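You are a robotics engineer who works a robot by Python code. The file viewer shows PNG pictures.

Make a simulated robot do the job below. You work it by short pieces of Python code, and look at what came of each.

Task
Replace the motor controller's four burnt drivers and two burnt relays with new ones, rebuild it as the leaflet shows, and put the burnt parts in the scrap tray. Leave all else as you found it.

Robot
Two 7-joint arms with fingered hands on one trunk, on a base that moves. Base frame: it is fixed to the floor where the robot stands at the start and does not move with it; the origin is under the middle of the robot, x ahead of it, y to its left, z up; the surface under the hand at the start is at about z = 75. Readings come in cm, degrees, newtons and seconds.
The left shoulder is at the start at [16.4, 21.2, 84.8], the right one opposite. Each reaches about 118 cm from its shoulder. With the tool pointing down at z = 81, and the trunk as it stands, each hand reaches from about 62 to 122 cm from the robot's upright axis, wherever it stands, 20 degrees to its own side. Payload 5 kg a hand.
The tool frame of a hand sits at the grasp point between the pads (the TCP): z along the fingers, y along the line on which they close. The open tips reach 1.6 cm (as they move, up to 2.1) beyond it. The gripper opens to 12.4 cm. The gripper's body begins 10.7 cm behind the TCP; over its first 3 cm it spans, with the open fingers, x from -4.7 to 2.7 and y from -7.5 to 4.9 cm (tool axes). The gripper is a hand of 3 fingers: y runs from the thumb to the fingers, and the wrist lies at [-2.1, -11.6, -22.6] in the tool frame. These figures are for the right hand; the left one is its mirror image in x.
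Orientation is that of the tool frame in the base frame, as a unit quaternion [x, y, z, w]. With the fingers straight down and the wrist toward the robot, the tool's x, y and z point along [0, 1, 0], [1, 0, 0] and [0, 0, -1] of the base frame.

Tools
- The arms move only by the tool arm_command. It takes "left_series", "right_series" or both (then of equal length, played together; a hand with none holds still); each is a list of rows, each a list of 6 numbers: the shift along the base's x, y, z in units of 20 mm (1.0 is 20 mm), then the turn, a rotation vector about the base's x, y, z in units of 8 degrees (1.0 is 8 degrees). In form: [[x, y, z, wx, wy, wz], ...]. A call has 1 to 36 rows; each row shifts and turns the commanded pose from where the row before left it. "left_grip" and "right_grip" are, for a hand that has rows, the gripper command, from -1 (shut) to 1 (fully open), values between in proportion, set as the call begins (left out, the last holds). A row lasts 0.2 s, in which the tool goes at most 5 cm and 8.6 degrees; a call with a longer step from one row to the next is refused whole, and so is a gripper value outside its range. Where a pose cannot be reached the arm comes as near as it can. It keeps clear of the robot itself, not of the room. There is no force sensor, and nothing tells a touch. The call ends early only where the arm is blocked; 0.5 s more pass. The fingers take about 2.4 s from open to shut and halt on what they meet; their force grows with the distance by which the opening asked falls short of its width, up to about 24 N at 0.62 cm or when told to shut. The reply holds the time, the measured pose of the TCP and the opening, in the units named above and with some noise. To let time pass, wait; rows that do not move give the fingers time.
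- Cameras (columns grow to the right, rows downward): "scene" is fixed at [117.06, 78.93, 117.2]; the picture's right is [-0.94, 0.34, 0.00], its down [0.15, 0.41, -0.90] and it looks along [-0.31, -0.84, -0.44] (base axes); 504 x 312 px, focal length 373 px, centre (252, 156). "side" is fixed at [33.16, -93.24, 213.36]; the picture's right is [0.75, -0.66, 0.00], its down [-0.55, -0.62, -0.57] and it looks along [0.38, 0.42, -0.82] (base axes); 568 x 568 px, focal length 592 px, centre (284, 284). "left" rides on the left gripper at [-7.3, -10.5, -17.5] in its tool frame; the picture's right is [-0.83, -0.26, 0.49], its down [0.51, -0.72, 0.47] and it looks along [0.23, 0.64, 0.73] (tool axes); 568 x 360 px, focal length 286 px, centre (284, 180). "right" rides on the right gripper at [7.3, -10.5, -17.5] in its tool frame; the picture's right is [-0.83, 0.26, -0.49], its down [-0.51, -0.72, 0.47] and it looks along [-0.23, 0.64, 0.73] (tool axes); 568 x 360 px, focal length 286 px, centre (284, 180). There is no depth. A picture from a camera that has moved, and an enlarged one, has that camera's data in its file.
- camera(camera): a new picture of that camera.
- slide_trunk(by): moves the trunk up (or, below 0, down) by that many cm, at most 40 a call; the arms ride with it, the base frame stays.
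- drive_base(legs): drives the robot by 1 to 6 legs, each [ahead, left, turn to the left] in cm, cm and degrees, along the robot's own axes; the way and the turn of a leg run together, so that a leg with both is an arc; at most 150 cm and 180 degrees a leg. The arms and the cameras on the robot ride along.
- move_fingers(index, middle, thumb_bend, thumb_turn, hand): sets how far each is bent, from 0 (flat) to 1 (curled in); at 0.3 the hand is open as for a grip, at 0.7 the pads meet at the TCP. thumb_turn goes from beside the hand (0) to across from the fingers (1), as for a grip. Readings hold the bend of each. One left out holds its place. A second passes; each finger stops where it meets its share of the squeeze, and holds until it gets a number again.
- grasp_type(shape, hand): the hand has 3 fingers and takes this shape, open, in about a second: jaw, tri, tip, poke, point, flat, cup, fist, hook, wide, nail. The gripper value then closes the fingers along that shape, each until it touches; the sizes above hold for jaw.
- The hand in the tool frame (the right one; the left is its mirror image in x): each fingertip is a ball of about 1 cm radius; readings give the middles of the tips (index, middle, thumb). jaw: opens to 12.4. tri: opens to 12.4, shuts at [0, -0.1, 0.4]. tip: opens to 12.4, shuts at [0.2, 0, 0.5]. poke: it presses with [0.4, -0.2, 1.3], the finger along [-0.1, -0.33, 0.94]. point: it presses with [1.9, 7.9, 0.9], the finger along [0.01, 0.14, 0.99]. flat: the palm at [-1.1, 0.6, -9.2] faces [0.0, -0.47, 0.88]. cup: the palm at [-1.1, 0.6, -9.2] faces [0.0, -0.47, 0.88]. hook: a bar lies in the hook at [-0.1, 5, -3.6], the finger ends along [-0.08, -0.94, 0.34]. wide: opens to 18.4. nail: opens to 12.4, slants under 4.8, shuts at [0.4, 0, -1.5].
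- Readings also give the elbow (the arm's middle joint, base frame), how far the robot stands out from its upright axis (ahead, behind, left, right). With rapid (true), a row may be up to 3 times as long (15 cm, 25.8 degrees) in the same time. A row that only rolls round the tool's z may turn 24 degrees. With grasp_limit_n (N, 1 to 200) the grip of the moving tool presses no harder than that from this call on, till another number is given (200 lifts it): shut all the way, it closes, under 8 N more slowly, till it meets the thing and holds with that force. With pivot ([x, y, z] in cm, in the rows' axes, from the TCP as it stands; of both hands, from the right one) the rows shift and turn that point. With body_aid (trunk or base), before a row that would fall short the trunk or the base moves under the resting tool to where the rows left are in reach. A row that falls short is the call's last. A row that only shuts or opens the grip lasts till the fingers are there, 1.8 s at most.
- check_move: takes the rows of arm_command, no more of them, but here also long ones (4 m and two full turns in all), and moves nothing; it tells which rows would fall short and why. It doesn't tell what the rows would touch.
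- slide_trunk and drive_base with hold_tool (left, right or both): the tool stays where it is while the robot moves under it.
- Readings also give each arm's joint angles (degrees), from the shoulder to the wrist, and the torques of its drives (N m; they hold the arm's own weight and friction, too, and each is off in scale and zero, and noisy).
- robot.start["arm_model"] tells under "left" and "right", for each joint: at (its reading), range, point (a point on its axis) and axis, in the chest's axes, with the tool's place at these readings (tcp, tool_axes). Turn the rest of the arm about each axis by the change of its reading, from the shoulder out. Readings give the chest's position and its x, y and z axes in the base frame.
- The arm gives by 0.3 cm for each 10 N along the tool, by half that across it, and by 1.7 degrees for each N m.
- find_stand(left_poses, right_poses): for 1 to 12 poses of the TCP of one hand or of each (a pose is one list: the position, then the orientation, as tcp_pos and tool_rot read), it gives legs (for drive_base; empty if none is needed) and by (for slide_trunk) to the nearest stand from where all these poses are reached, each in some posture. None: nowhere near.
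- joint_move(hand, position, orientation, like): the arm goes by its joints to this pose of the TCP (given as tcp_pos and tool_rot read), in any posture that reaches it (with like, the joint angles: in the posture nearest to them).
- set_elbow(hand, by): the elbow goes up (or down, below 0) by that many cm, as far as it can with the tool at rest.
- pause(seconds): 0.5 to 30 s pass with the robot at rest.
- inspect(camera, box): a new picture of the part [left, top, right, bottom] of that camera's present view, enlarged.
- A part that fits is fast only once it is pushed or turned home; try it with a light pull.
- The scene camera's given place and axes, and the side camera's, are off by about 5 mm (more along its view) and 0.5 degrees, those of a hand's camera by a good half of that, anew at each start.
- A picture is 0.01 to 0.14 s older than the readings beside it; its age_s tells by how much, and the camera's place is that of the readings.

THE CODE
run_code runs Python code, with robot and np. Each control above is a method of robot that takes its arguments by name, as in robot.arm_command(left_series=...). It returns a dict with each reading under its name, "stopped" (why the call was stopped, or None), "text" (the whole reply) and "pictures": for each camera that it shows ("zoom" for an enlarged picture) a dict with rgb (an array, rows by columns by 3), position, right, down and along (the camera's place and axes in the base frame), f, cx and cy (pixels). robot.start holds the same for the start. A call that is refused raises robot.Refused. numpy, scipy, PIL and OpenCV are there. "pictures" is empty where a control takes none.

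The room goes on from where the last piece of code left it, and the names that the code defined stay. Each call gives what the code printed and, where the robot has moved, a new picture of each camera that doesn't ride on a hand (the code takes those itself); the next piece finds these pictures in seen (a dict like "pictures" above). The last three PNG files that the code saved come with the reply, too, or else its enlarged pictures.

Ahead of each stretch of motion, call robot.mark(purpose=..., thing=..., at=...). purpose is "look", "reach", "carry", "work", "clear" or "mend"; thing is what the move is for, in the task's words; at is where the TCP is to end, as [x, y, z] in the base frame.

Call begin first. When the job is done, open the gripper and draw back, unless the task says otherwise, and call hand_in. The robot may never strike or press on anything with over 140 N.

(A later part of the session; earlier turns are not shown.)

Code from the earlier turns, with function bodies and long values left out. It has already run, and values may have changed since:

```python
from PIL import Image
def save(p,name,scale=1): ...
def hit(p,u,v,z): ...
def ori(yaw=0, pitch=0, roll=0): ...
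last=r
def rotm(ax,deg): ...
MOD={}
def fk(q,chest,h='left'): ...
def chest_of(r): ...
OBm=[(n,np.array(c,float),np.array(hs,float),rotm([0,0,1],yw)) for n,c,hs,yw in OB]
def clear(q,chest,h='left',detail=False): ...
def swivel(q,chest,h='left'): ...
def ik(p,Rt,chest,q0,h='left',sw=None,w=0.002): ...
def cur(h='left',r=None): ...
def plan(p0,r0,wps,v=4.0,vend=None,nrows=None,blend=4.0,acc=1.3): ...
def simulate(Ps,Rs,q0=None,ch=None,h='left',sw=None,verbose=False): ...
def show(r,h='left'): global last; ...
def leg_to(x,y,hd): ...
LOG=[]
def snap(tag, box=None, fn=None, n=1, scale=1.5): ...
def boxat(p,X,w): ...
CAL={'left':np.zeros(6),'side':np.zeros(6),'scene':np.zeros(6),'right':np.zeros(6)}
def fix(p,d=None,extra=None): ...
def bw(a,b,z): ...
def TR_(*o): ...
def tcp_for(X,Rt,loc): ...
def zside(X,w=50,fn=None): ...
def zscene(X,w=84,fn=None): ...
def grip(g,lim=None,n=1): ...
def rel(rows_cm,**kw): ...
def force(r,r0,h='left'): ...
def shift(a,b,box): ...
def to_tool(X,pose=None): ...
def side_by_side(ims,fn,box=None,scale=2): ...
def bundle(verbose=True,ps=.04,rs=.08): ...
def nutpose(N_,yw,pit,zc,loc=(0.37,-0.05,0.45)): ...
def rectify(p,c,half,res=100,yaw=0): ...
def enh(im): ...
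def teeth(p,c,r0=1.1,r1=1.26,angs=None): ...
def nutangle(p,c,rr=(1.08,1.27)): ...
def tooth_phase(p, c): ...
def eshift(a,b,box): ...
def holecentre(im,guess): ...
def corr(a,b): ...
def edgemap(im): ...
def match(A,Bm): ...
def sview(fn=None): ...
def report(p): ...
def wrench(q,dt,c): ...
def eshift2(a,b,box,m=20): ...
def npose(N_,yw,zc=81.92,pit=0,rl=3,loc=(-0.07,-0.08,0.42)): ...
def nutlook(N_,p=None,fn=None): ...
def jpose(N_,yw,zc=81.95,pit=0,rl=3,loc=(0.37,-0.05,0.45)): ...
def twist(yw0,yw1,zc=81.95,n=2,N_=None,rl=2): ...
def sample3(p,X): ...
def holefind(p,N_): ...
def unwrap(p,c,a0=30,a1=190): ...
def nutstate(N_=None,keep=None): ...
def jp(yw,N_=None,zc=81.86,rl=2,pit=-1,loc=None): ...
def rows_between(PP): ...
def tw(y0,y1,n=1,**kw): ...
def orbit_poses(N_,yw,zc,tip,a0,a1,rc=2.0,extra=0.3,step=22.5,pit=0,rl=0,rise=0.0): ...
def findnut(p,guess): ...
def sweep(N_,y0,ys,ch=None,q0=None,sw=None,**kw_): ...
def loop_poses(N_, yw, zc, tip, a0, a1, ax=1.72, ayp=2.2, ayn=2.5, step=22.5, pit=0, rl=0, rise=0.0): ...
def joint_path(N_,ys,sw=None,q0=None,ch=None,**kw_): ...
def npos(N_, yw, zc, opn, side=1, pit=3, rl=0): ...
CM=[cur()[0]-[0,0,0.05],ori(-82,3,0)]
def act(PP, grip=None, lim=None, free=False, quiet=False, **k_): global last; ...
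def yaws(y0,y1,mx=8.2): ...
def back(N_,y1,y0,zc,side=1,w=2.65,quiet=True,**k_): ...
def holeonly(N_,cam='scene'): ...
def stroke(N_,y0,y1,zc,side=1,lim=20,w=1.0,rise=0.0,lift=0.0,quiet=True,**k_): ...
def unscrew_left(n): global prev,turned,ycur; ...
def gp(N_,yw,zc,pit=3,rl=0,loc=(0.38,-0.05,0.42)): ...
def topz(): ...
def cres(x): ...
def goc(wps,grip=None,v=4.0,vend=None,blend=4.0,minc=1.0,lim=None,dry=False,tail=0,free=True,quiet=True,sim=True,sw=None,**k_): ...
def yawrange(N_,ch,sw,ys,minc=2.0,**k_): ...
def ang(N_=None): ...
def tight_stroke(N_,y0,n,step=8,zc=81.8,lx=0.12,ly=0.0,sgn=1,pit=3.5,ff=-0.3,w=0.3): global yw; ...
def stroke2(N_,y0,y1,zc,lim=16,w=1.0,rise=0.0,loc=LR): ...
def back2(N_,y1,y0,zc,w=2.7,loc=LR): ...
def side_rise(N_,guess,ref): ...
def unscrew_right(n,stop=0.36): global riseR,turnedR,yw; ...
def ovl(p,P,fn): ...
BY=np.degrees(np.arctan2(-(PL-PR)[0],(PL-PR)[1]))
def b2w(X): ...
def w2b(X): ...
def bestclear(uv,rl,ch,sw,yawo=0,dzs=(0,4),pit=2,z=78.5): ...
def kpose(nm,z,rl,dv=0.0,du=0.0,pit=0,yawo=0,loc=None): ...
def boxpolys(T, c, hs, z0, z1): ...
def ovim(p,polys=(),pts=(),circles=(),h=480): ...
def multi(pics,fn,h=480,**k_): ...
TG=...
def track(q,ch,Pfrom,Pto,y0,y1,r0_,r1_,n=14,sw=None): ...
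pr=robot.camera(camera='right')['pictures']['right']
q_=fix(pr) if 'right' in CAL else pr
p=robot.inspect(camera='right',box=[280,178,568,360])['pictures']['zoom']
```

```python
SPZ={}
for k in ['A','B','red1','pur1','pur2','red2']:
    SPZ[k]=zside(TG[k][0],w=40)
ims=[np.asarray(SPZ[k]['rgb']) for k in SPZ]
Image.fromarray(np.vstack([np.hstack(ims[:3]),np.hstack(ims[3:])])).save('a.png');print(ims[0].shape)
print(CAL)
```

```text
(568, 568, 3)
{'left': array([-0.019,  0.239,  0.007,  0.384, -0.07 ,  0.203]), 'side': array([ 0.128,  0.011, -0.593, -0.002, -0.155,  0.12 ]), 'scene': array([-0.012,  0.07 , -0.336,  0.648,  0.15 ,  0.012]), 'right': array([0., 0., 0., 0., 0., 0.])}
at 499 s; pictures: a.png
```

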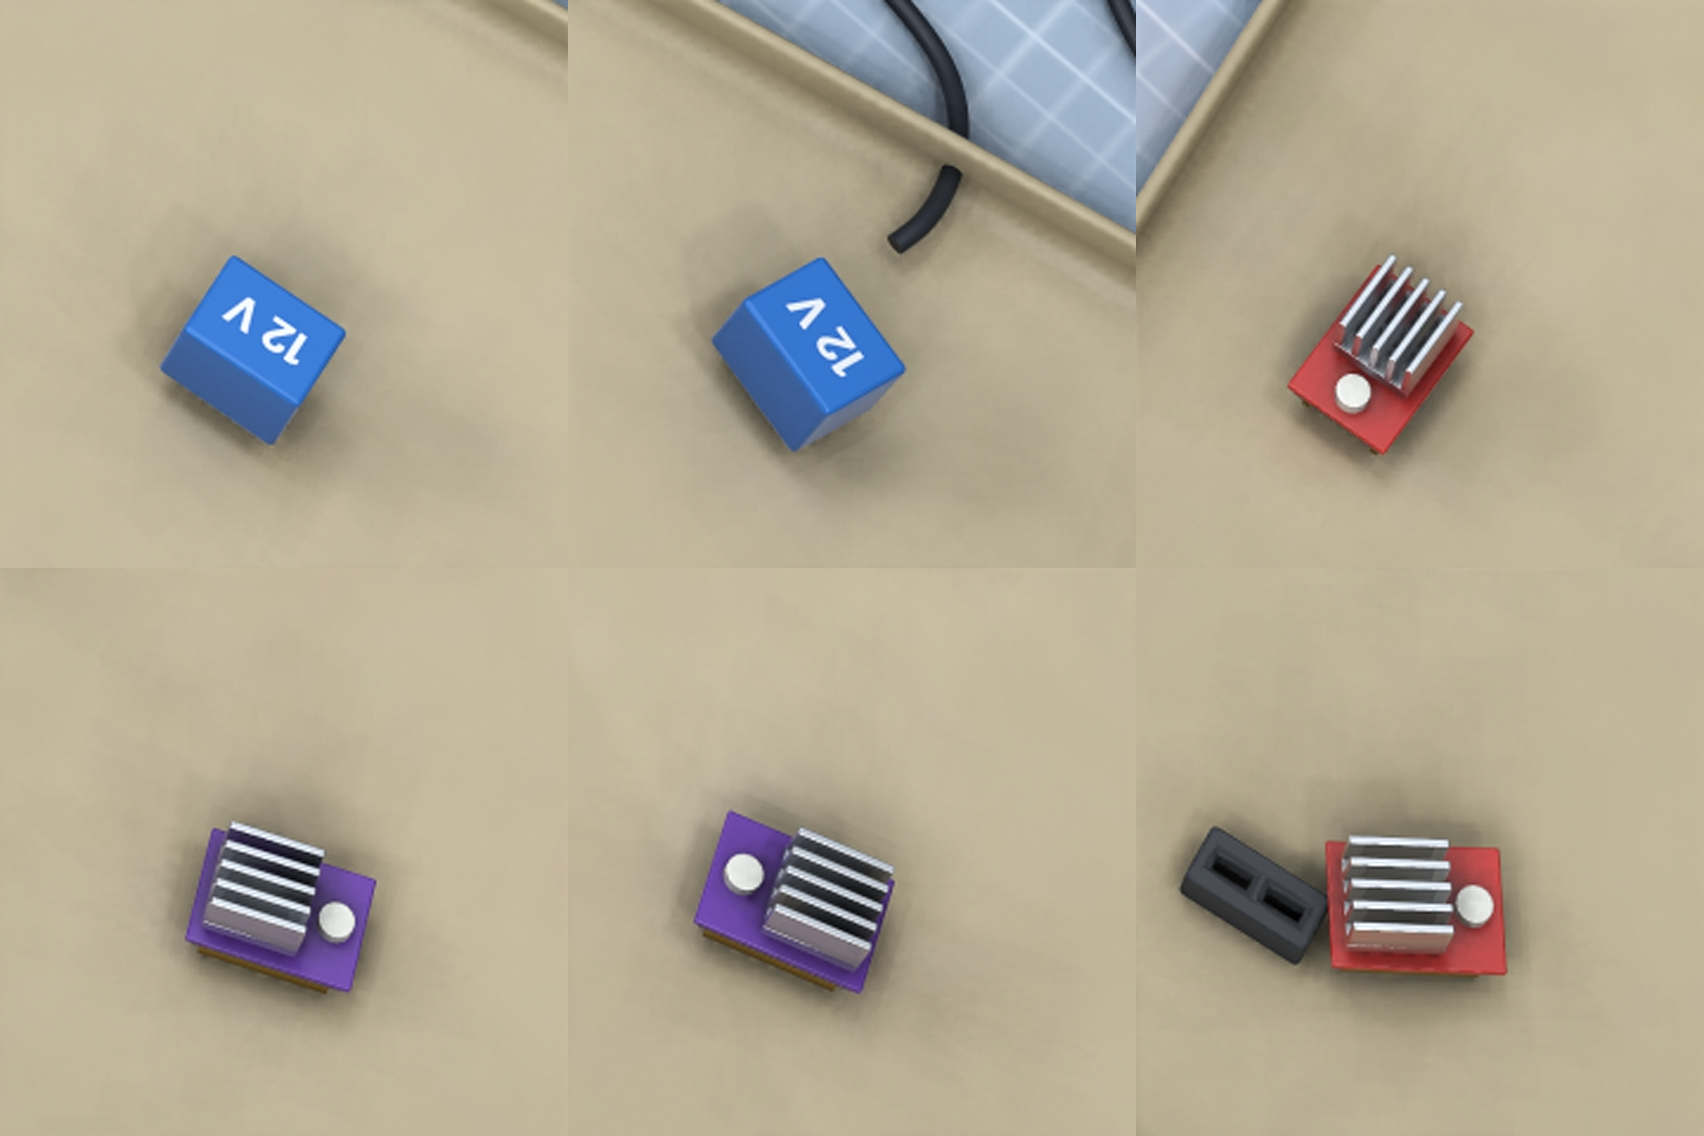

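```python
def chest_moved(r,x,y,hd):
    bx,by,bh=r['robot x, y, heading'];c,M=chest_of(r);Rz=rotm([0,0,1],hd-bh)
    return (np.array([x,y,0])+Rz@(c-np.array([bx,by,0])),Rz@M)
def drive_sim(q,r,tgt,n=25,h='left',ch0=None,verbose=False):
    b=np.array(r['robot x, y, heading'],float);worst=[]
    for t in np.linspace(0,1,n):
        s=b*(1-t)+np.array(tgt)*t;ch=chest_moved(r,*s);c=clear(q,ch,h,True)
        tp=fk(q,ch,h)[2];
        dm=min((round(float(np.linalg.norm(np.maximum(np.abs((tp-[0,0,1.5]-c_)@Rm)-hs,0))-2),1),n_,'part') for n_,c_,hs,Rm in OBm)
        worst.append(min(c[0],dm)+(round(t,2),))
    return sorted(worst)[:3]
STB=(33,-71,-15)
q0=np.array(last['left_joint angles']);ch=chest_of(last)
for T in [(121,20,110),(118,22,114),(116,24,116),(114,26,118),(110,28,121)]:
  for sw in [18,30,45]:
    q,e=ik(np.array(T,float),ori(BY,0,0),ch,q0,sw=sw)
    print(T,sw,q.round(0),round(e,2),drive_sim(q,last,STB)[:1],fk(q,ch)[0][3].round(0))
print(drive_sim(np.array(last['right_joint angles']),last,STB,h='right'))
print(MOD['left']['rng'])
```

```text
(121, 20, 110) 18 [ 151.   59. -130.   99.   75.  -56.   57.] 0.0 [(0.5, 'leaf1', 'part', np.float64(0.33))] [ 79.  55. 139.]
(121, 20, 110) 30 [ 161.   53. -147.   99.   81.  -46.   59.] 0.0 [(0.5, 'leaf1', 'part', np.float64(0.33))] [ 78.  52. 146.]
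(121, 20, 110) 45 [ 162.   53. -147.   99.   81.  -46.   59.] 0.02 [(0.5, 'leaf1', 'part', np.float64(0.33))] [ 78.  52. 146.]
(118, 22, 114) 18 [ 161.   61. -136.  103.   79.  -57.   56.] 0.0 [(4.8, 'leaf1', 'part', np.float64(0.33))] [ 76.  57. 142.]
(118, 22, 114) 30 [ 168.   57. -147.  103.   82.  -51.   57.] 0.01 [(4.8, 'leaf1', 'part', np.float64(0.33))] [ 75.  55. 146.]
(118, 22, 114) 45 [ 168.   57. -147.  103.   82.  -51.   57.] 0.03 [(4.8, 'leaf1', 'part', np.float64(0.33))] [ 75.  55. 146.]
(116, 24, 116) 18 [ 169.   63. -142.  106.   81.  -57.   54.] 0.0 [(6.5, 'monitor', 'upper', np.float64(0.12))] [ 73.  58. 143.]
(116, 24, 116) 30 [ 170.   62. -144.  106.   81.  -56.   54.] 0.03 [(6.5, 'monitor', 'upper', np.float64(0.12))] [ 73.  58. 144.]
(116, 24, 116) 45 [ 170.   62. -144.  106.   81.  -56.   54.] 0.06 [(6.5, 'monitor', 'upper', np.float64(0.12))] [ 73.  58. 144.]
(114, 26, 118) 18 [ 170.   68. -138.  108.   80.  -63.   52.] 0.01 [(5.0, 'monitor', 'part', np.float64(0.12))] [ 72.  61. 141.]
(114, 26, 118) 30 [ 170.   68. -138.  108.   80.  -63.   52.] 0.04 [(5.0, 'monitor', 'part', np.float64(0.12))] [ 72.  61. 141.]
(114, 26, 118) 45 [ 170.   68. -139.  108.   80.  -63.   52.] 0.07 [(5.0, 'monitor', 'part', np.float64(0.12))] [ 72.  61. 141.]
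(110, 28, 121) 18 [ 170.   75. -130.  112.   79.  -72.   49.] 0.03 [(3.3, 'monitor', 'part', np.float64(0.17))] [ 69.  64. 137.]
(110, 28, 121) 30 [ 170.   74. -130.  112.   79.  -72.   49.] 0.05 [(3.3, 'monitor', 'part', np.float64(0.17))] [ 69.  64. 137.]
(110, 28, 121) 45 [ 170.   74. -130.  112.   79.  -72.   49.] 0.08 [(3.3, 'monitor', 'part', np.float64(0.17))] [ 69.  64. 137.]
[(30.3, 'monitor', 'upper', np.float64(0.0)), (32.7, 'monitor', 'upper', np.float64(0.04)), (35.3, 'monitor', 'upper', np.float64(0.08))]
[[ -66.  170.]
 [ -23.  147.]
 [-147.  147.]
 [   2.  144.]
 [-164.  164.]
 [-115.  115.]
 [-172.  172.]]
at 499 s; pictures: none, as the robot has not moved
```

```python
P0=robot.start['pictures'];print(P0.keys())
for k,fn in (('right','a.png'),('left','b.png')):
    if k in P0:save(P0[k],fn,2.5);print(P0[k]['position'])
print(len(LOG),[ (i,p['tag']) for i,p in enumerate(LOG[:15])])
```

```text
dict_keys(['scene', 'right', 'left', 'side'])
[ 50.37 -25.69 112.62]
[ 52.87  22.32 120.7 ]
165 [(0, 'A1'), (1, 'A1z'), (2, 'tips'), (3, 'A2'), (4, 'A2z'), (5, 'A3z'), (6, 'A4z'), (7, 'A5z'), (8, 'nail'), (9, 'nail2'), (10, 'A6'), (11, 'A6z'), (12, 'A6b'), (13, 'A6c'), (14, 'A7z')]
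at 499 s; pictures: a.png, b.png
```

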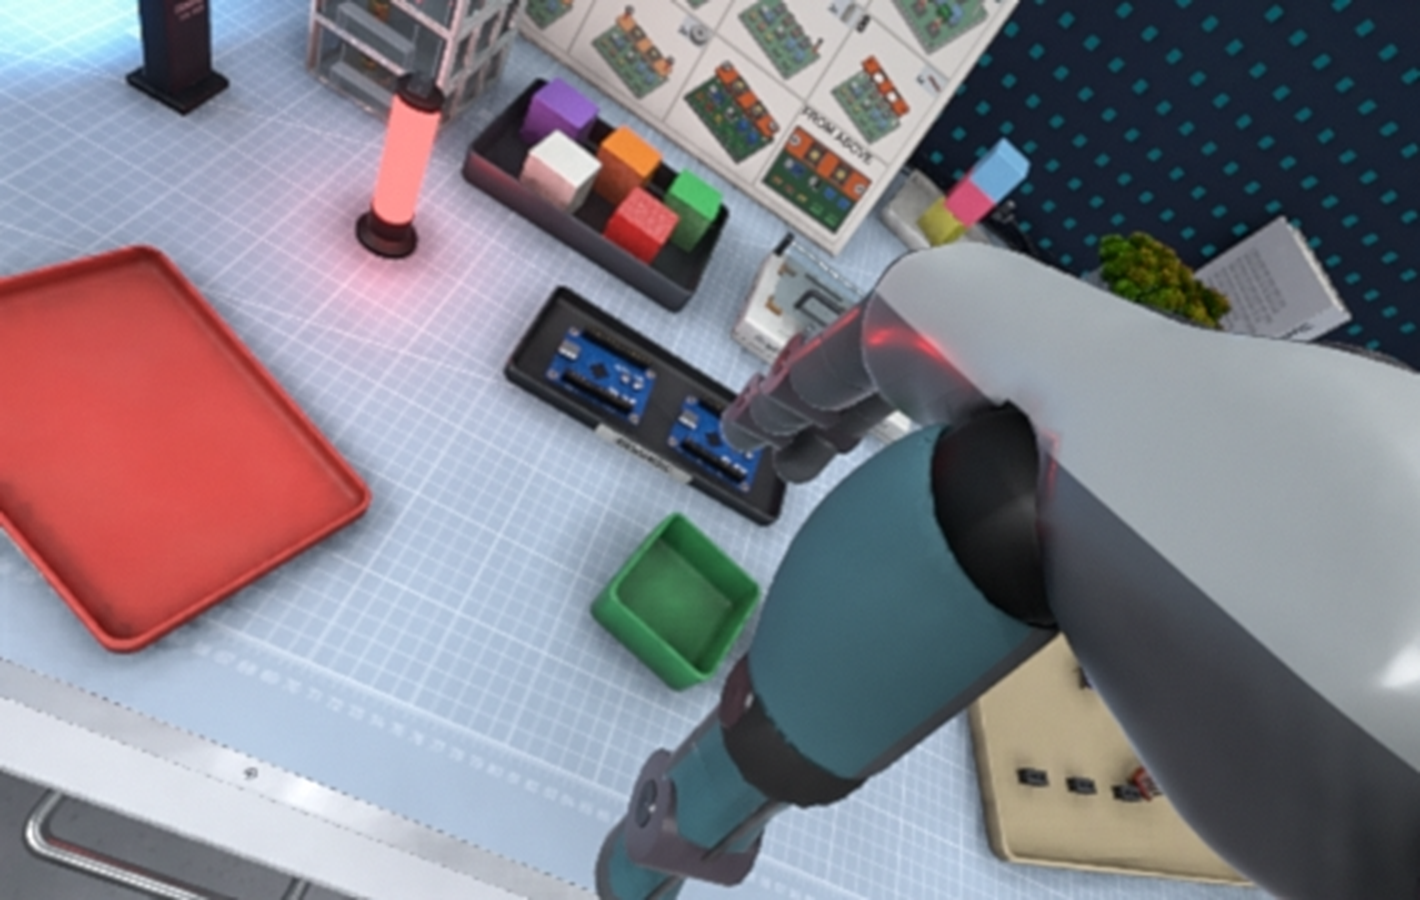

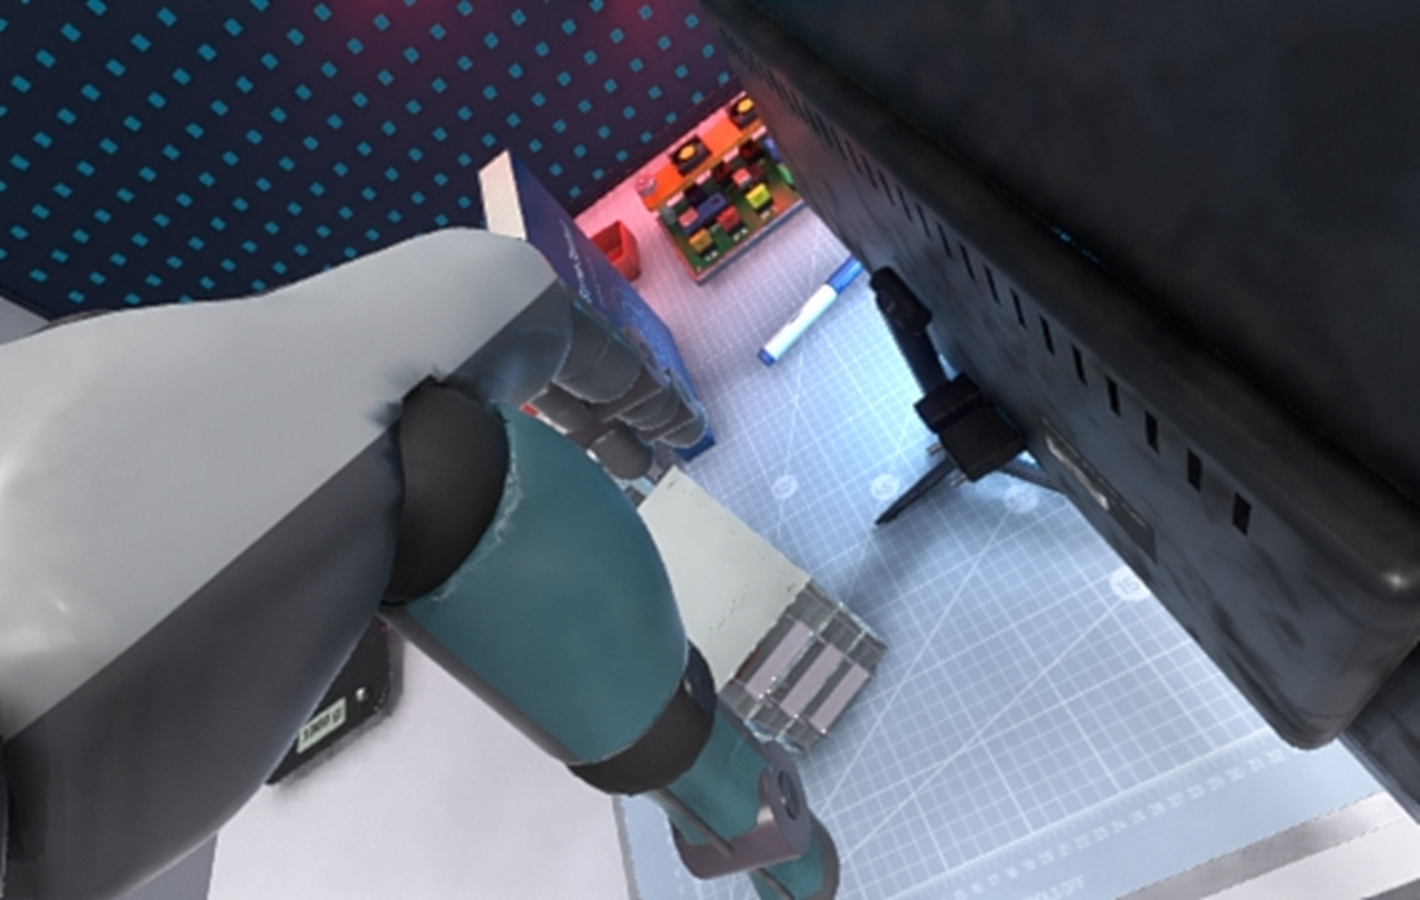

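```python
TRP=np.array([118,22,114.])
w=[(np.array([122.5,18.2,101.]),ori(BY,0,-11)),(TRP,ori(BY,0,-8))]
goc(w,dry=True,blend=6)
rows,Ps,Rs=plan(CM[0],CM[1],w,v=4,blend=6);simulate(Ps,Rs,verbose=True)
print(robot.check_move(left_series=rows)['text'])
```

```text
plan 12 rows; min clearance ((1.7, 'monitor', 'cam'), 5, 0.0) ik err 0.0 q end [ 138.   70. -105.  103.   76.  -63.   52.]
1 [122.447  17.759  83.866] [ 114.   60. -113.   91.   57.  -35.   68.] 0.0 18 [(1.8, 'monitor', 'cam'), (5.2, 'bulge', 'wrist')]
2 [122.454  17.82   86.241] [ 116.   61. -113.   92.   59.  -37.   67.] 0.0 17 [(1.8, 'monitor', 'cam'), (6.3, 'bulge', 'wrist')]
3 [122.465  17.908  89.655] [ 119.   62. -112.   93.   62.  -40.   64.] 0.0 15 [(1.8, 'monitor', 'cam'), (6.2, 'lamp1', 'hand')]
4 [122.476  18.003  93.324] [ 121.   63. -111.   95.   65.  -43.   62.] 0.0 13 [(1.8, 'monitor', 'cam'), (6.5, 'lamp1', 'hand')]
5 [122.435  18.137  96.978] [ 124.   64. -110.   96.   68.  -45.   60.] 0.0 12 [(1.7, 'monitor', 'cam'), (8.0, 'lamp1', 'hand')]
6 [122.074  18.513 100.543] [ 127.   65. -109.   97.   70.  -48.   58.] 0.0 10 [(3.0, 'monitor', 'cam'), (10.5, 'lamp1', 'hand')]
7 [121.355  19.158 104.008] [ 130.   66. -108.   98.   72.  -52.   56.] 0.0 8 [(5.4, 'monitor', 'cam'), (11.8, 'lamp2', 'hand')]
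8 [120.351  20.015 107.209] [ 132.   67. -108.  100.   73.  -55.   55.] 0.0 6 [(7.0, 'monitor', 'thumb'), (11.9, 'lamp2', 'hand')]
9 [119.452  20.773 109.804] [ 134.   69. -107.  101.   74.  -58.   54.] 0.0 4 [(7.0, 'monitor', 'thumb'), (12.2, 'lamp2', 'hand')]
10 [118.761  21.357 111.801] [ 136.   69. -106.  102.   75.  -61.   53.] 0.0 3 [(7.5, 'monitor', 'thumb'), (12.5, 'lamp2', 'hand')]
11 [118.277  21.766 113.199] [ 137.   70. -106.  102.   76.  -62.   52.] 0.0 2 [(8.2, 'monitor', 'thumb'), (12.9, 'lamp2', 'hand')]
12 [118.  22. 114.] [ 138.   70. -105.  103.   76.  -63.   52.] 0.0 2 [(8.6, 'monitor', 'thumb'), (13.1, 'lamp2', 'hand')]
every row is in reach
left fingertips at the last pose, as now bent (base frame): [[119.3, 21.5, 113.6], [118.0, 24.3, 120.9], [116.4, 22.1, 113.7]]
at 499 s; pictures: scene, side
```

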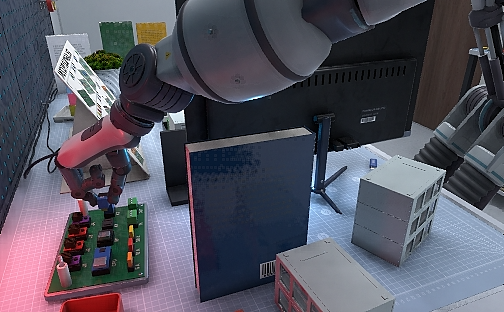

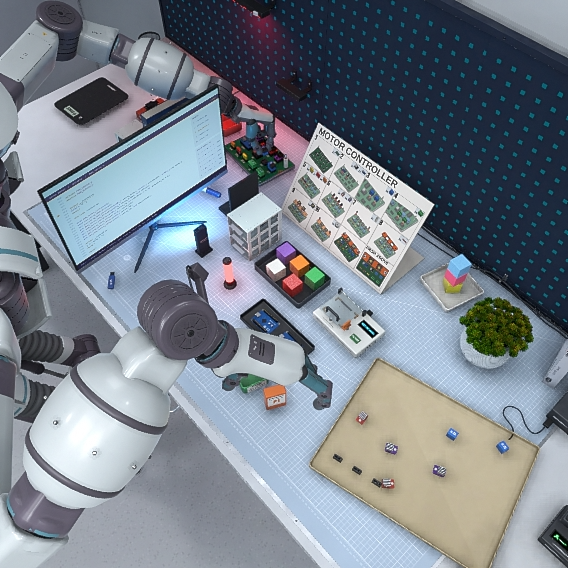

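```python
p=snap('k1ref');REFK1=snap('k1refz',boxat(fix(p),cur()[0],110))
robot.mark(purpose='carry',thing='burnt relay K1 to the scrap tray',at=[65.5,-11,78.0])
w=[(np.array([123.2,18.2,101.]),ori(BY,0,-11)),(TRP,ori(BY,0,-8))]
r=goc(w,blend=6,quiet=False)
print(drive_sim(np.array(r['left_joint angles']),r,STB),r['left_elbow'])
save(REFK1,'a.png',1.5)
```

```text
plan 12 rows; min clearance ((1.8, 'monitor', 'cam'), 1, 0.0) ik err 0.0 q end [ 138.   70. -105.  103.   76.  -63.   52.]
t 502.0 stopped None | tcp [117.9   21.94 113.99] yaw -5.9 z [-0.013 -0.141 -0.99 ] | w 1.04 q [139.3, 70.0, -107.3, 102.8, 76.4, -62.3, 51.9] sw 3 [(8.4, 'monitor', 'thumb'), (13.3, 'lamp2', 'hand')]
   tips [[-0.25, 1.37, 0.53], [1.25, -0.17, -7.06], [0.06, -1.64, 0.37]] tq [28.12, -12.94, 18.9, -1.1, -0.48, 0.75, 0.16] base [32.0, 5.92, -18.1] chest [36.36, 4.52, 126.76]
   t 502.0 err [-0.1  -0.06 -0.01] [-0.1 -0.1 -0.2] w 1.04 stopped None sw 3
[(4.7, 'leaf1', 'part', np.float64(0.42)), (4.7, 'leaf1', 'part', np.float64(0.46)), (4.7, 'leaf1', 'part', np.float64(0.5))] [75.7, 59.81, 133.04]
at 502 s; pictures: scene, side, a.png
```

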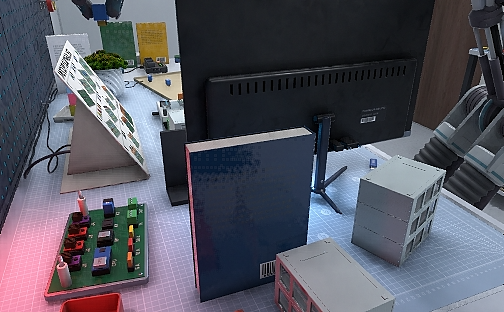

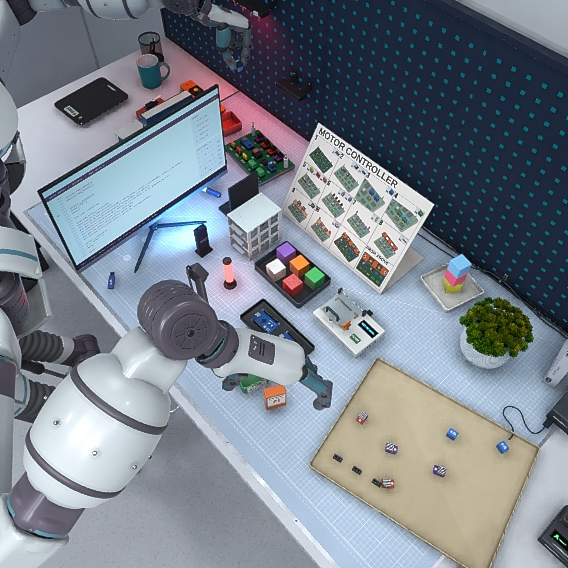

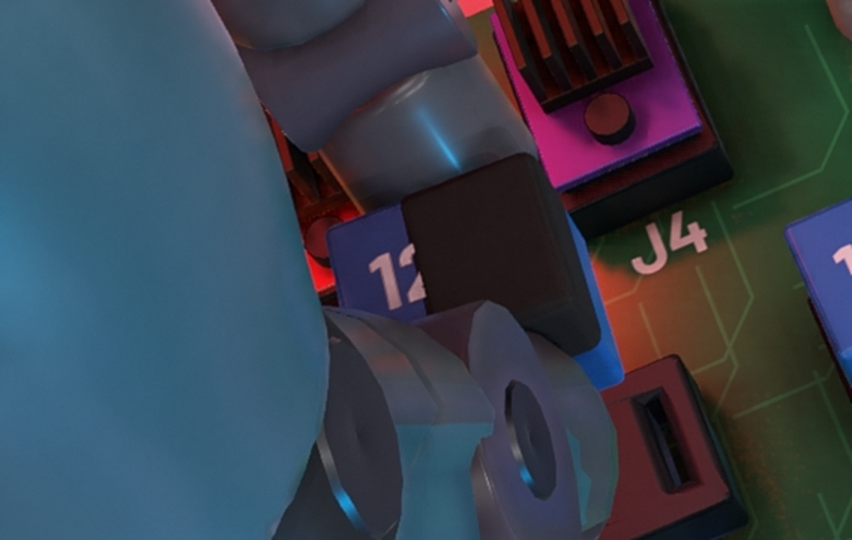

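```python
Sx=fix(seen['side'])
print('foot',hit(Sx,97,345,8).round(1),hit(Sx,97,345,15).round(1),hit(Sx,55,395,25).round(1))
p0=P0['right']
for z in (72,66,60):print(z,hit(p0,14,330,z).round(1),hit(p0,100,358,z).round(1),hit(p0,22,320,z).round(1))
print('edge',hit(p0,0,308,75).round(1),hit(p0,150,358,75).round(1))
p=robot.inspect(camera='side',box=[0,280,288,568])['pictures']['zoom'];save(p,'a.png',2)
print(hit(Sx,173,408,66).round(1))
```

```text
foot [51.7 39.8  8. ] [51.1 35.3 15. ] [29.1 21.5 25. ]
72 [ 50.8 -17.6  72. ] [ 51.1 -26.   72. ] [ 51.7 -17.6  72. ]
66 [ 50.8 -16.4  66. ] [ 51.2 -26.1  66. ] [ 51.9 -16.4  66. ]
60 [ 50.9 -15.2  60. ] [ 51.3 -26.1  60. ] [ 52.1 -15.2  60. ]
edge [ 51.9 -16.   75. ] [ 52.4 -30.4  75. ]
[ 51.5 -27.6  66. ]
at 502 s; pictures: a.png
```

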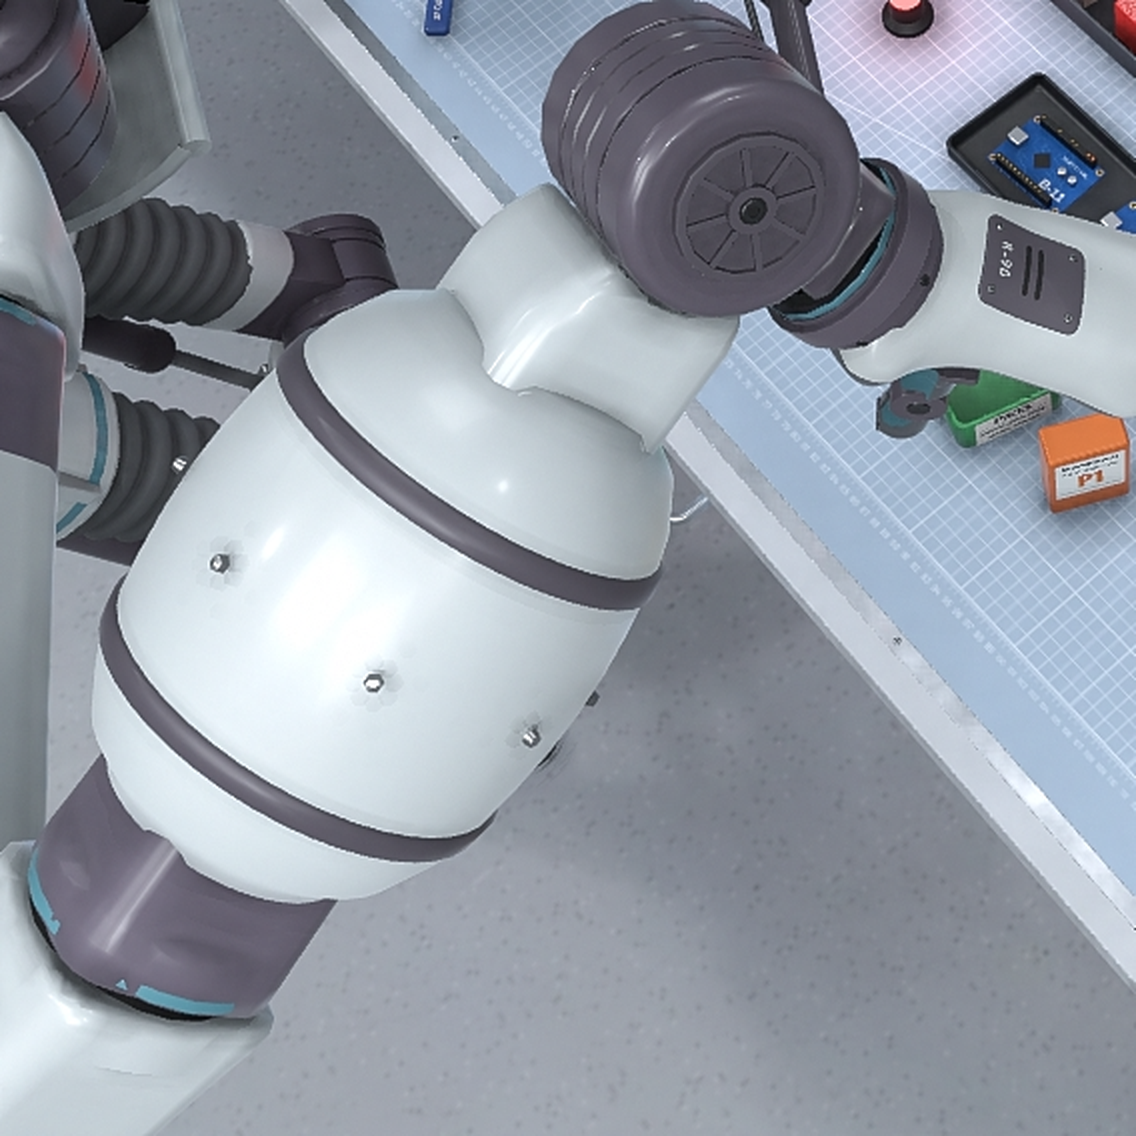

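```python
print(robot.start['stands out'],robot.start['chest position'])
S0=fix(P0['side']);print('start foot',hit(S0,44,540,5).round(1),hit(S0,78,522,3).round(1),hit(S0,15,560,3).round(1))
p=robot.inspect(camera='scene',box=[354,0,504,240])['pictures']['zoom'];save(p,'a.png',2.5);ZC=p
p=robot.inspect(camera='side',box=[0,200,200,400])['pictures']['zoom'];save(p,'b.png',2);ZS=p
print(ZC['rgb'].shape)
```

```text
[73.1, 30.1, 70.5, 73.4] [14.9, -0.07, 86.31]
start foot [ 0.2 -9.9  5. ] [ 11.4 -11.6   3. ] [-10.2  -8.3   3. ]
(312, 504, 3)
at 502 s; pictures: a.png, b.png
```

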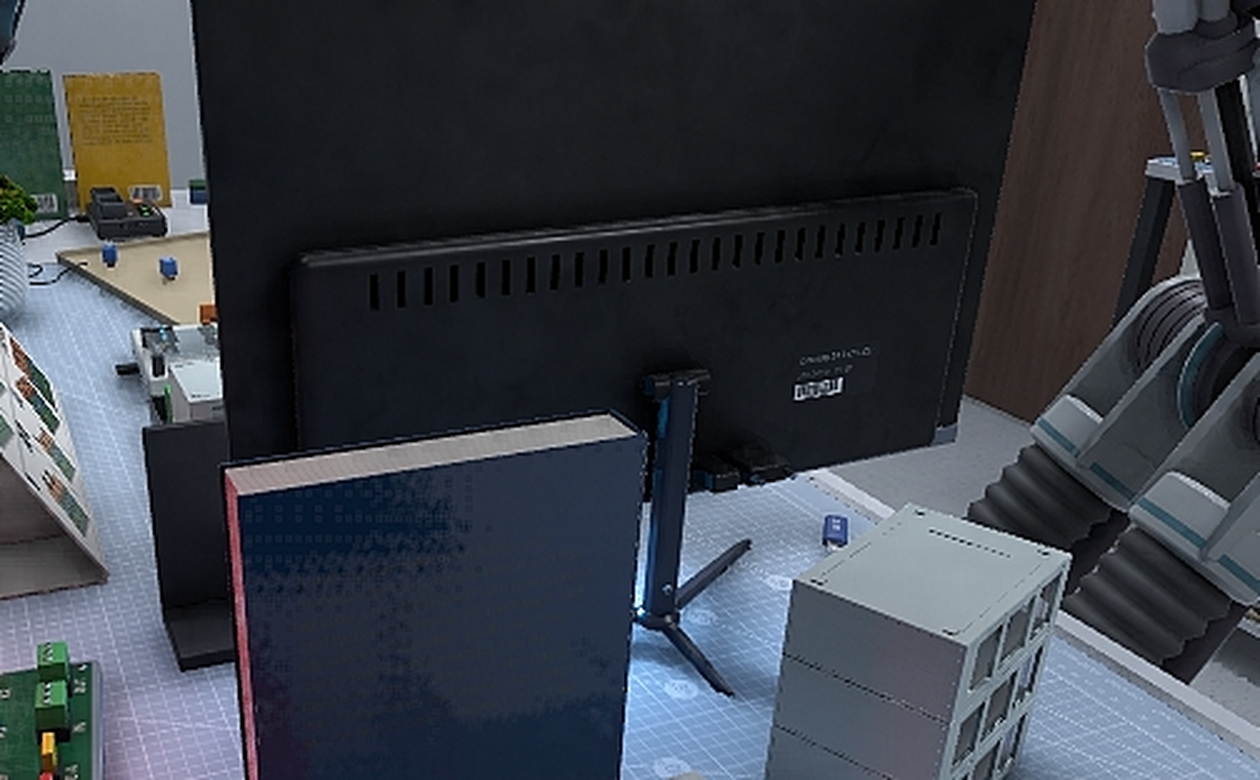

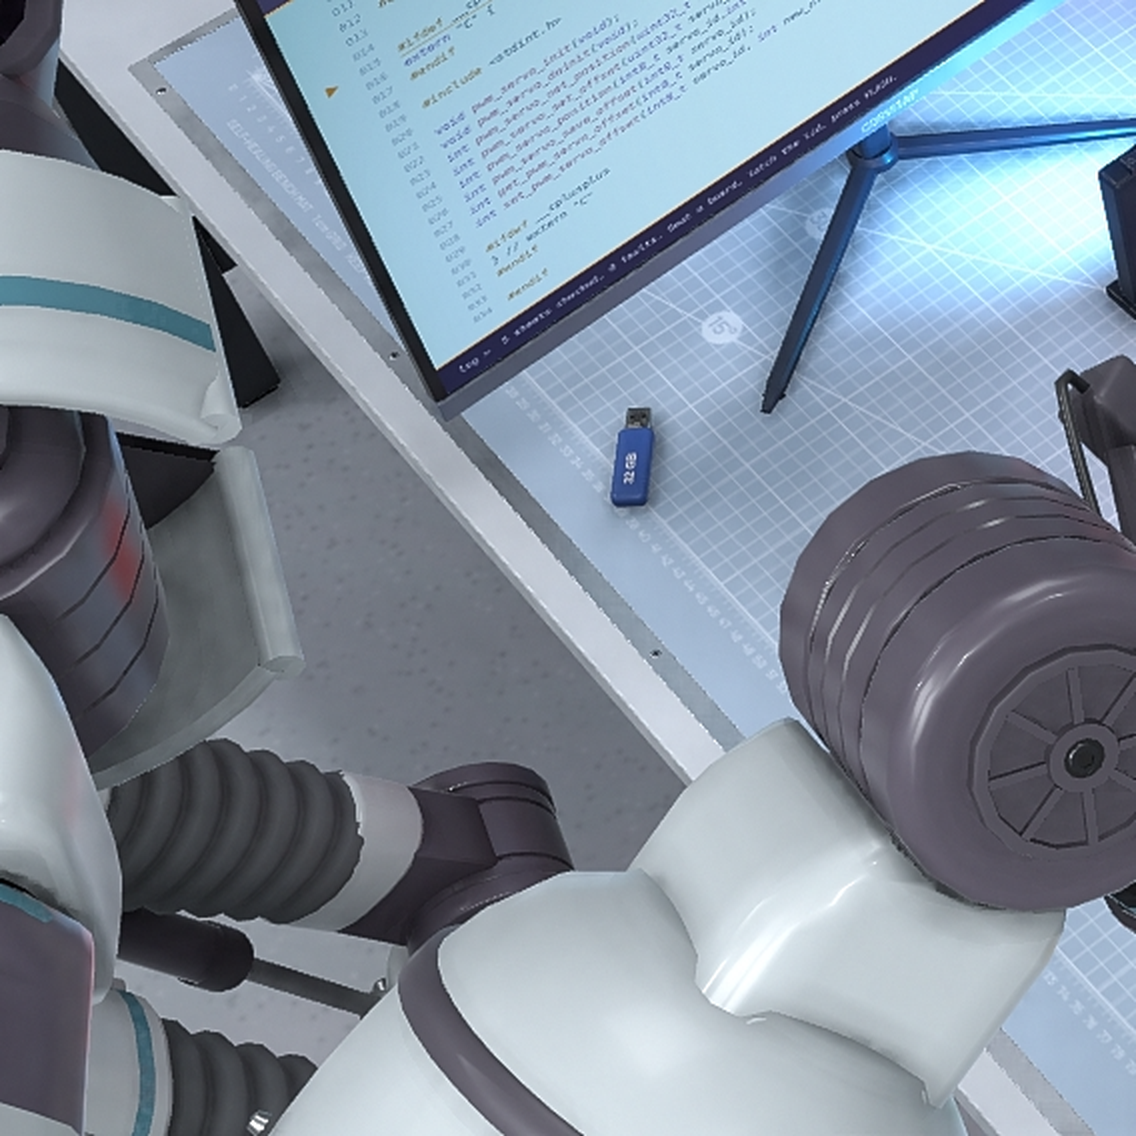

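```python
def chain(q,ch,poses,n=16,sw=None,verbose=True):
    out=[]
    for (p0,y0,r0_),(p1,y1,r1_) in zip(poses[:-1],poses[1:]):
        q,wst,e=track(q,ch,p0,p1,y0,y1,r0_,r1_,n=n,sw=sw);out.append((wst,e))
        if verbose:print('  ',np.round(p1,1),y1,'q',q.round(0),'sw %.0f'%swivel(q,ch),wst,e)
    return q,out
for ST in [(33,-71,-15),(33,-66,-15),(33,-62,-15)]:
    ch=chest_moved(last,*ST);q=np.array(last['left_joint angles']);tp=fk(q,ch)[2];print(ST,tp.round(1))
    y0=BY+ST[2]+18.1
    chain(q,ch,[(tp,y0,-8),((65,-12,90),-40,0),((65,-11,78),-40,0),((70,-22,92),-60,0),((97.1,-81.9,88),-170,-11),((97.1,-81.9,77.3),-170,-11),((100,-75,95),-120,-11),(tp,y0,-8)])
```

```text
(33, -71, -15) [117.9 -50.5 113.9]
   [ 65 -12  90] -40 q [ 120.  147. -108.  120.  112.  -58.  -63.] sw 5 (9.8, 'monitor', 'wrist') 0.0
   [ 65 -11  78] -40 q [ 128.  145. -122.  112.  107.  -52.  -70.] sw 7 (7.7, 'desk', 'hand') 0.0
   [ 70 -22  92] -60 q [ 122.  138. -108.  127.  111.  -63.  -65.] sw 3 (8.6, 'desk', 'hand') 0.0
   [ 97.1 -81.9  88. ] -170 q [ 115.   24. -110.   80.  128.  -88. -102.] sw 16 (6.6, 'plant', 'thumb') 0.0
   [ 97.1 -81.9  77.3] -170 q [ 108.   21. -112.   74.  124.  -84. -107.] sw 17 (1.5, 'plant', 'wrist') 0.0
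   [100 -75  95] -120 q [ 121.   44. -110.   92.  134.  -67.  -68.] sw 14 (1.8, 'plant', 'hand') 0.0
   [117.9 -50.5 113.9] -2.608742022739033 q [ 155.   67. -128.  103.   80.  -56.   54.] sw 11 (9.9, 'plant', 'thumb') 0.0
(33, -66, -15) [117.9 -45.5 113.9]
   [ 65 -12  90] -40 q [ 115.  147. -109.  126.  111.  -51.  -59.] sw 10 (6.5, 'monitor', 'elbow') 0.0
   [ 65 -11  78] -40 q [ 123.  144. -125.  118.  106.  -44.  -66.] sw 13 (7.7, 'desk', 'hand') 0.0
   [ 70 -22  92] -60 q [ 117.  136. -108.  133.  110.  -56.  -59.] sw 7 (8.6, 'desk', 'hand') 0.0
   [ 97.1 -81.9  88. ] -170 q [ 113.   19. -106.   75.  127.  -90. -101.] sw 12 (6.6, 'plant', 'thumb') 0.0
   [ 97.1 -81.9  77.3] -170 q [ 106.   16. -109.   68.  123.  -86. -106.] sw 13 (1.5, 'plant', 'wrist') 0.0
   [100 -75  95] -120 q [ 118.   39. -105.   90.  131.  -67.  -64.] sw 11 (1.8, 'plant', 'hand') 0.0
   [117.9 -45.5 113.9] -2.608742022739033 q [ 150.   68. -122.  103.   79.  -58.   53.] sw 8 (9.9, 'plant', 'thumb') 0.0
(33, -62, -15) [117.9 -41.5 113.9]
   [ 65 -12  90] -40 q [ 114.  147. -110.  132.  108.  -47.  -54.] sw 12 (3.0, 'monitor', 'elbow') 0.0
   [ 65 -11  78] -40 q [ 120.  143. -127.  123.  102.  -40.  -60.] sw 16 (7.7, 'desk', 'hand') 0.0
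   [ 70 -22  92] -60 q [ 116.  134. -108.  137.  106.  -52.  -53.] sw 8 (8.6, 'desk', 'hand') 0.0
   [ 97.1 -81.9  88. ] -170 q [ 112.   15. -105.   70.  126.  -91. -100.] sw 11 (4.3, 'monitor', 'elbow') 0.0
   [ 97.1 -81.9  77.3] -170 q [ 104.   11. -107.   63.  123.  -87. -106.] sw 12 (1.5, 'plant', 'wrist') 0.0
   [100 -75  95] -120 q [ 117.   35. -103.   87.  131.  -66.  -62.] sw 10 (1.8, 'plant', 'hand') 0.0
   [117.9 -41.5 113.9] -2.608742022739033 q [ 150.   68. -121.  103.   79.  -58.   53.] sw 8 (9.9, 'plant', 'thumb') 0.0
at 502 s; pictures: none, as the robot has not moved
```

```python
PK={'A':((97.1,-81.9),-170,-11),'B':((103.7,-91.9),-194,-20),'red1':((84.2,-64.7),10,0),'pur1':((83.2,-74.4),-243,0),'pur2':((88.1,-86),-66,0),'red2':((76.6,-79.5),-223,0)}
for ST in [(33,-68,-8),(33,-66,-4)]:
    ch=chest_moved(last,*ST);q=np.array(last['left_joint angles']);tp=fk(q,ch)[2];print(ST,tp.round(1),drive_sim(q,last,ST)[:2])
    y0=BY+ST[2]+18.1
    q1,_=chain(q,ch,[(tp,y0,-8),((65,-12,90),-35,0),((65,-11,78),-35,0),((70,-22,92),-45,0)])
    for k,(xy,yw,rl) in PK.items():
        print(k);chain(q1,ch,[((70,-22,92),-45,0),((*xy,88),yw,rl),((*xy,77.3),yw,rl)],n=12)
```

```text
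(33, -68, -8) [114.7 -37.3 113.9] [(5.1, 'leaf1', 'part', np.float64(0.42)), (5.2, 'leaf1', 'part', np.float64(0.46))]
   [ 65 -12  90] -35 q [ 132.  143. -111.  126.   99.  -62.  -48.] sw -6 (8.4, 'monitor', 'elbow') 0.0
   [ 65 -11  78] -35 q [ 138.  142. -127.  118.   94.  -55.  -56.] sw -3 (7.7, 'desk', 'hand') 0.0
   [ 70 -22  92] -45 q [ 135.  134. -115.  134.   96.  -62.  -40.] sw -8 (8.6, 'desk', 'hand') 0.0
A
   [ 97.1 -81.9  88. ] -170 q [ 117.   10. -113.   71.  133.  -89. -106.] sw 20 (6.6, 'plant', 'thumb') 0.0
   [ 97.1 -81.9  77.3] -170 q [ 109.    7. -116.   64.  129.  -85. -111.] sw 21 (1.5, 'plant', 'wrist') 0.0
B
   [103.7 -91.9  88. ] -194 q [ 109.  -21. -121.   23.  123. -114. -137.] sw 27 (6.0, 'plant', 'thumb') 0.0
   [103.7 -91.9  77.3] -194 q [  96.  -23.  -90.   12.   83. -113. -142.] sw -10 (6.7, 'desk', 'hand') 1.6
red1
   [ 84.2 -64.7  88. ] 10 q [  83.   46.  -83.  141.   27. -107.  102.] sw -14 (8.4, 'monitor', 'elbow') 5.3
   [ 84.2 -64.7  77.3] 10 q [ 77.  46. -90. 133.  15. -99. 104.] sw -13 (7.0, 'desk', 'hand') 0.0
pur1
   [ 83.2 -74.4  88. ] -243 q [ 124.   14. -119.  108.  111.  -93. -147.] sw 24 (8.4, 'monitor', 'elbow') 0.0
   [ 83.2 -74.4  77.3] -243 q [ 116.   11. -124.  102.  105.  -88. -149.] sw 24 (7.0, 'desk', 'hand') 0.0
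pur2
   [ 88.1 -86.   88. ] -66 q [ 117.   30. -113.  119.   51.  -42.   49.] sw 14 (8.9, 'monitor', 'elbow') 0.9
   [ 88.1 -86.   77.3] -66 q [ 107.   29. -114.  113.   40.  -39.   51.] sw 12 (7.0, 'desk', 'hand') 0.0
red2
   [ 76.6 -79.5  88. ] -223 q [ 121.   11. -115.  108.  120.  -86. -127.] sw 20 (8.1, 'monitor', 'elbow') 0.0
   [ 76.6 -79.5  77.3] -223 q [ 113.    8. -121.  102.  113.  -81. -129.] sw 20 (7.0, 'desk', 'hand') 0.0
(33, -66, -4) [112.4 -29.7 113.9] [(5.6, 'leaf1', 'part', np.float64(0.46)), (5.7, 'leaf1', 'part', np.float64(0.5))]
   [ 65 -12  90] -35 q [ 131.  137. -114.  129.   98.  -59.  -44.] sw -4 (7.6, 'monitor', 'elbow') 0.0
   [ 65 -11  78] -35 q [ 136.  135. -130.  120.   93.  -49.  -51.] sw 1 (7.7, 'desk', 'hand') 0.0
   [ 70 -22  92] -45 q [ 135.  127. -118.  136.   93.  -58.  -35.] sw -5 (8.6, 'desk', 'hand') 0.0
A
   [ 97.1 -81.9  88. ] -170 q [ 115.    3. -111.   65.  131.  -92. -107.] sw 18 (6.6, 'plant', 'thumb') 0.0
   [ 97.1 -81.9  77.3] -170 q [ 107.   -0. -114.   57.  128.  -88. -112.] sw 18 (1.5, 'plant', 'wrist') 0.0
B
   [103.7 -91.9  88. ] -194 q [ 107.  -23. -106.   25.  107. -115. -134.] sw 10 (6.0, 'plant', 'thumb') 2.3
   [103.7 -91.9  77.3] -194 q [  96.  -23.  -90.   21.   84. -112. -137.] sw -11 (6.9, 'plant', 'cam') 4.0
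red1
   [ 84.2 -64.7  88. ] 10 q [  85.   39.  -85.  138.   27. -108.  102.] sw -16 (6.0, 'monitor', 'elbow') 4.7
   [ 84.2 -64.7  77.3] 10 q [ 79.  39. -92. 130.  16. -99. 103.] sw -15 (7.0, 'desk', 'hand') 0.0
pur1
   [ 83.2 -74.4  88. ] -243 q [ 122.    7. -116.  103.  112.  -95. -149.] sw 23 (7.9, 'monitor', 'elbow') 0.0
   [ 83.2 -74.4  77.3] -243 q [ 115.    5. -122.   97.  105.  -90. -150.] sw 23 (7.0, 'desk', 'hand') 0.0
pur2
   [ 88.1 -86.   88. ] -66 q [ 116.   23. -111.  115.   54.  -42.   48.] sw 13 (6.8, 'monitor', 'elbow') 0.7
   [ 88.1 -86.   77.3] -66 q [ 106.   22. -113.  109.   43.  -39.   49.] sw 10 (7.0, 'desk', 'hand') 0.0
red2
   [ 76.6 -79.5  88. ] -223 q [ 119.    4. -113.  103.  120.  -88. -128.] sw 18 (7.6, 'monitor', 'elbow') 0.0
   [ 76.6 -79.5  77.3] -223 q [ 112.    2. -119.   97.  113.  -84. -130.] sw 18 (7.0, 'desk', 'hand') 0.0
at 502 s; pictures: none, as the robot has not moved
```

```python
def rebase():
    p,Rt=cur();CM[0]=p.copy();CM[1]=Rt
def drive(st):
    global last
    print('sim',drive_sim(np.array(last['left_joint angles']),last,st)[:1])
    r=robot.drive_base(legs=[leg_to(*st)]);show(r);rebase();return r
robot.mark(purpose='carry',thing='burnt relay K1 to the scrap tray',at=[65.5,-11,78.0])
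r=drive((33,-69,-10));print(r['text'][:300])
p=snap('B1',fn='l.png',scale=2)
```

```text
sim [(5.0, 'leaf1', 'part', np.float64(0.38))]
t 508.7 stopped None | tcp [115.75 -41.04 114.  ] yaw 1.8 z [ 0.005 -0.141 -0.99 ] | w 0.99 q [139.3, 70.0, -107.2, 102.7, 76.4, -62.4, 51.8] sw 3 [(12.7, 'leaf1', 'hand'), (19.1, 'wall', 'hand')]
   tips [[-0.25, 1.37, 0.53], [1.25, -0.17, -7.06], [-0.17, -1.68, 0.32]] tq [27.47, -12.84, 18.53, -1.5, -0.53, 0.89, 0.24] base [32.5, -68.63, -10.7] chest [37.26, -69.4, 126.77]
t: 508.7
left_tcp_pos: [115.75, -41.04, 114.0]
left_tool_rot: [0.694, 0.716, -0.049, 0.051]
left_grip_width: 0.99
left_shape: tip
left_bend: [0.66, 1.0, 0.66, 1.0]
left_fingertips: [[-0.25, 1.37, 0.53], [1.25, -0.17, -7.06], [-0.17, -1.68, 0.32]]
left_joint angles: [139.3, 70.0, -107.2, 102.7, 76.4,
at 509 s; pictures: scene, side, l.png
```

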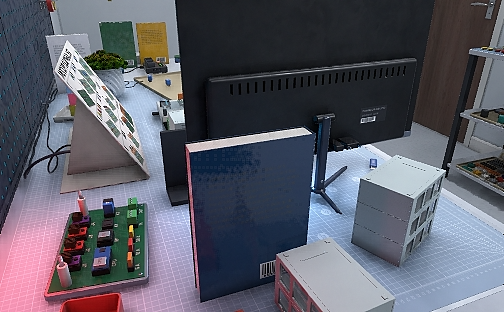

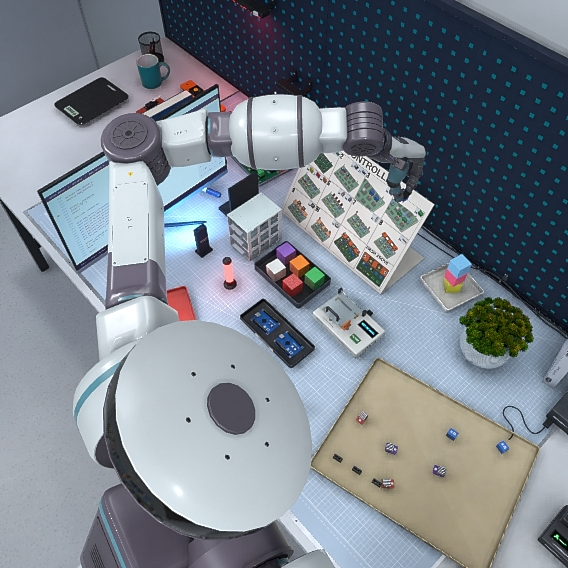

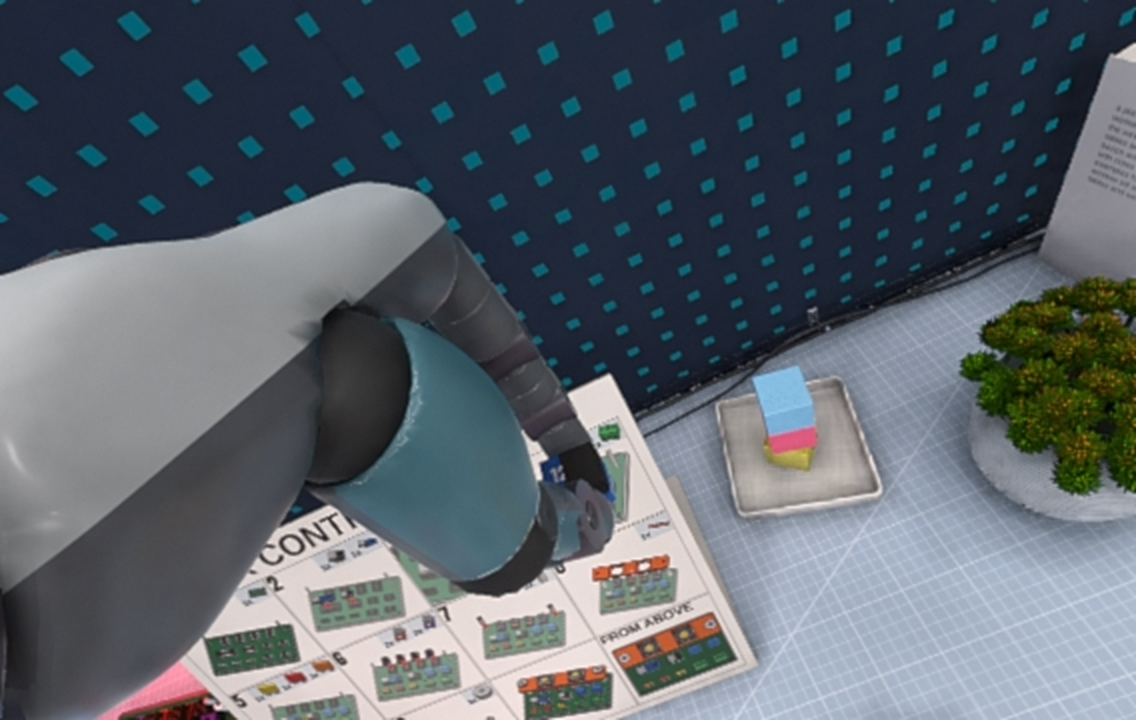

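```python
p=snap('leaf6',[175,295,275,358],fn=None);save(p,'a.png',2.5)
p=snap('leaf11',[290,260,390,360]);save(p,'b.png',2.5)
p=snap('held',boxat(fix(LOG[-3]),cur()[0],110));save(p,'c.png',1.5)
```

```text
at 509 s; pictures: a.png, b.png, c.png
```

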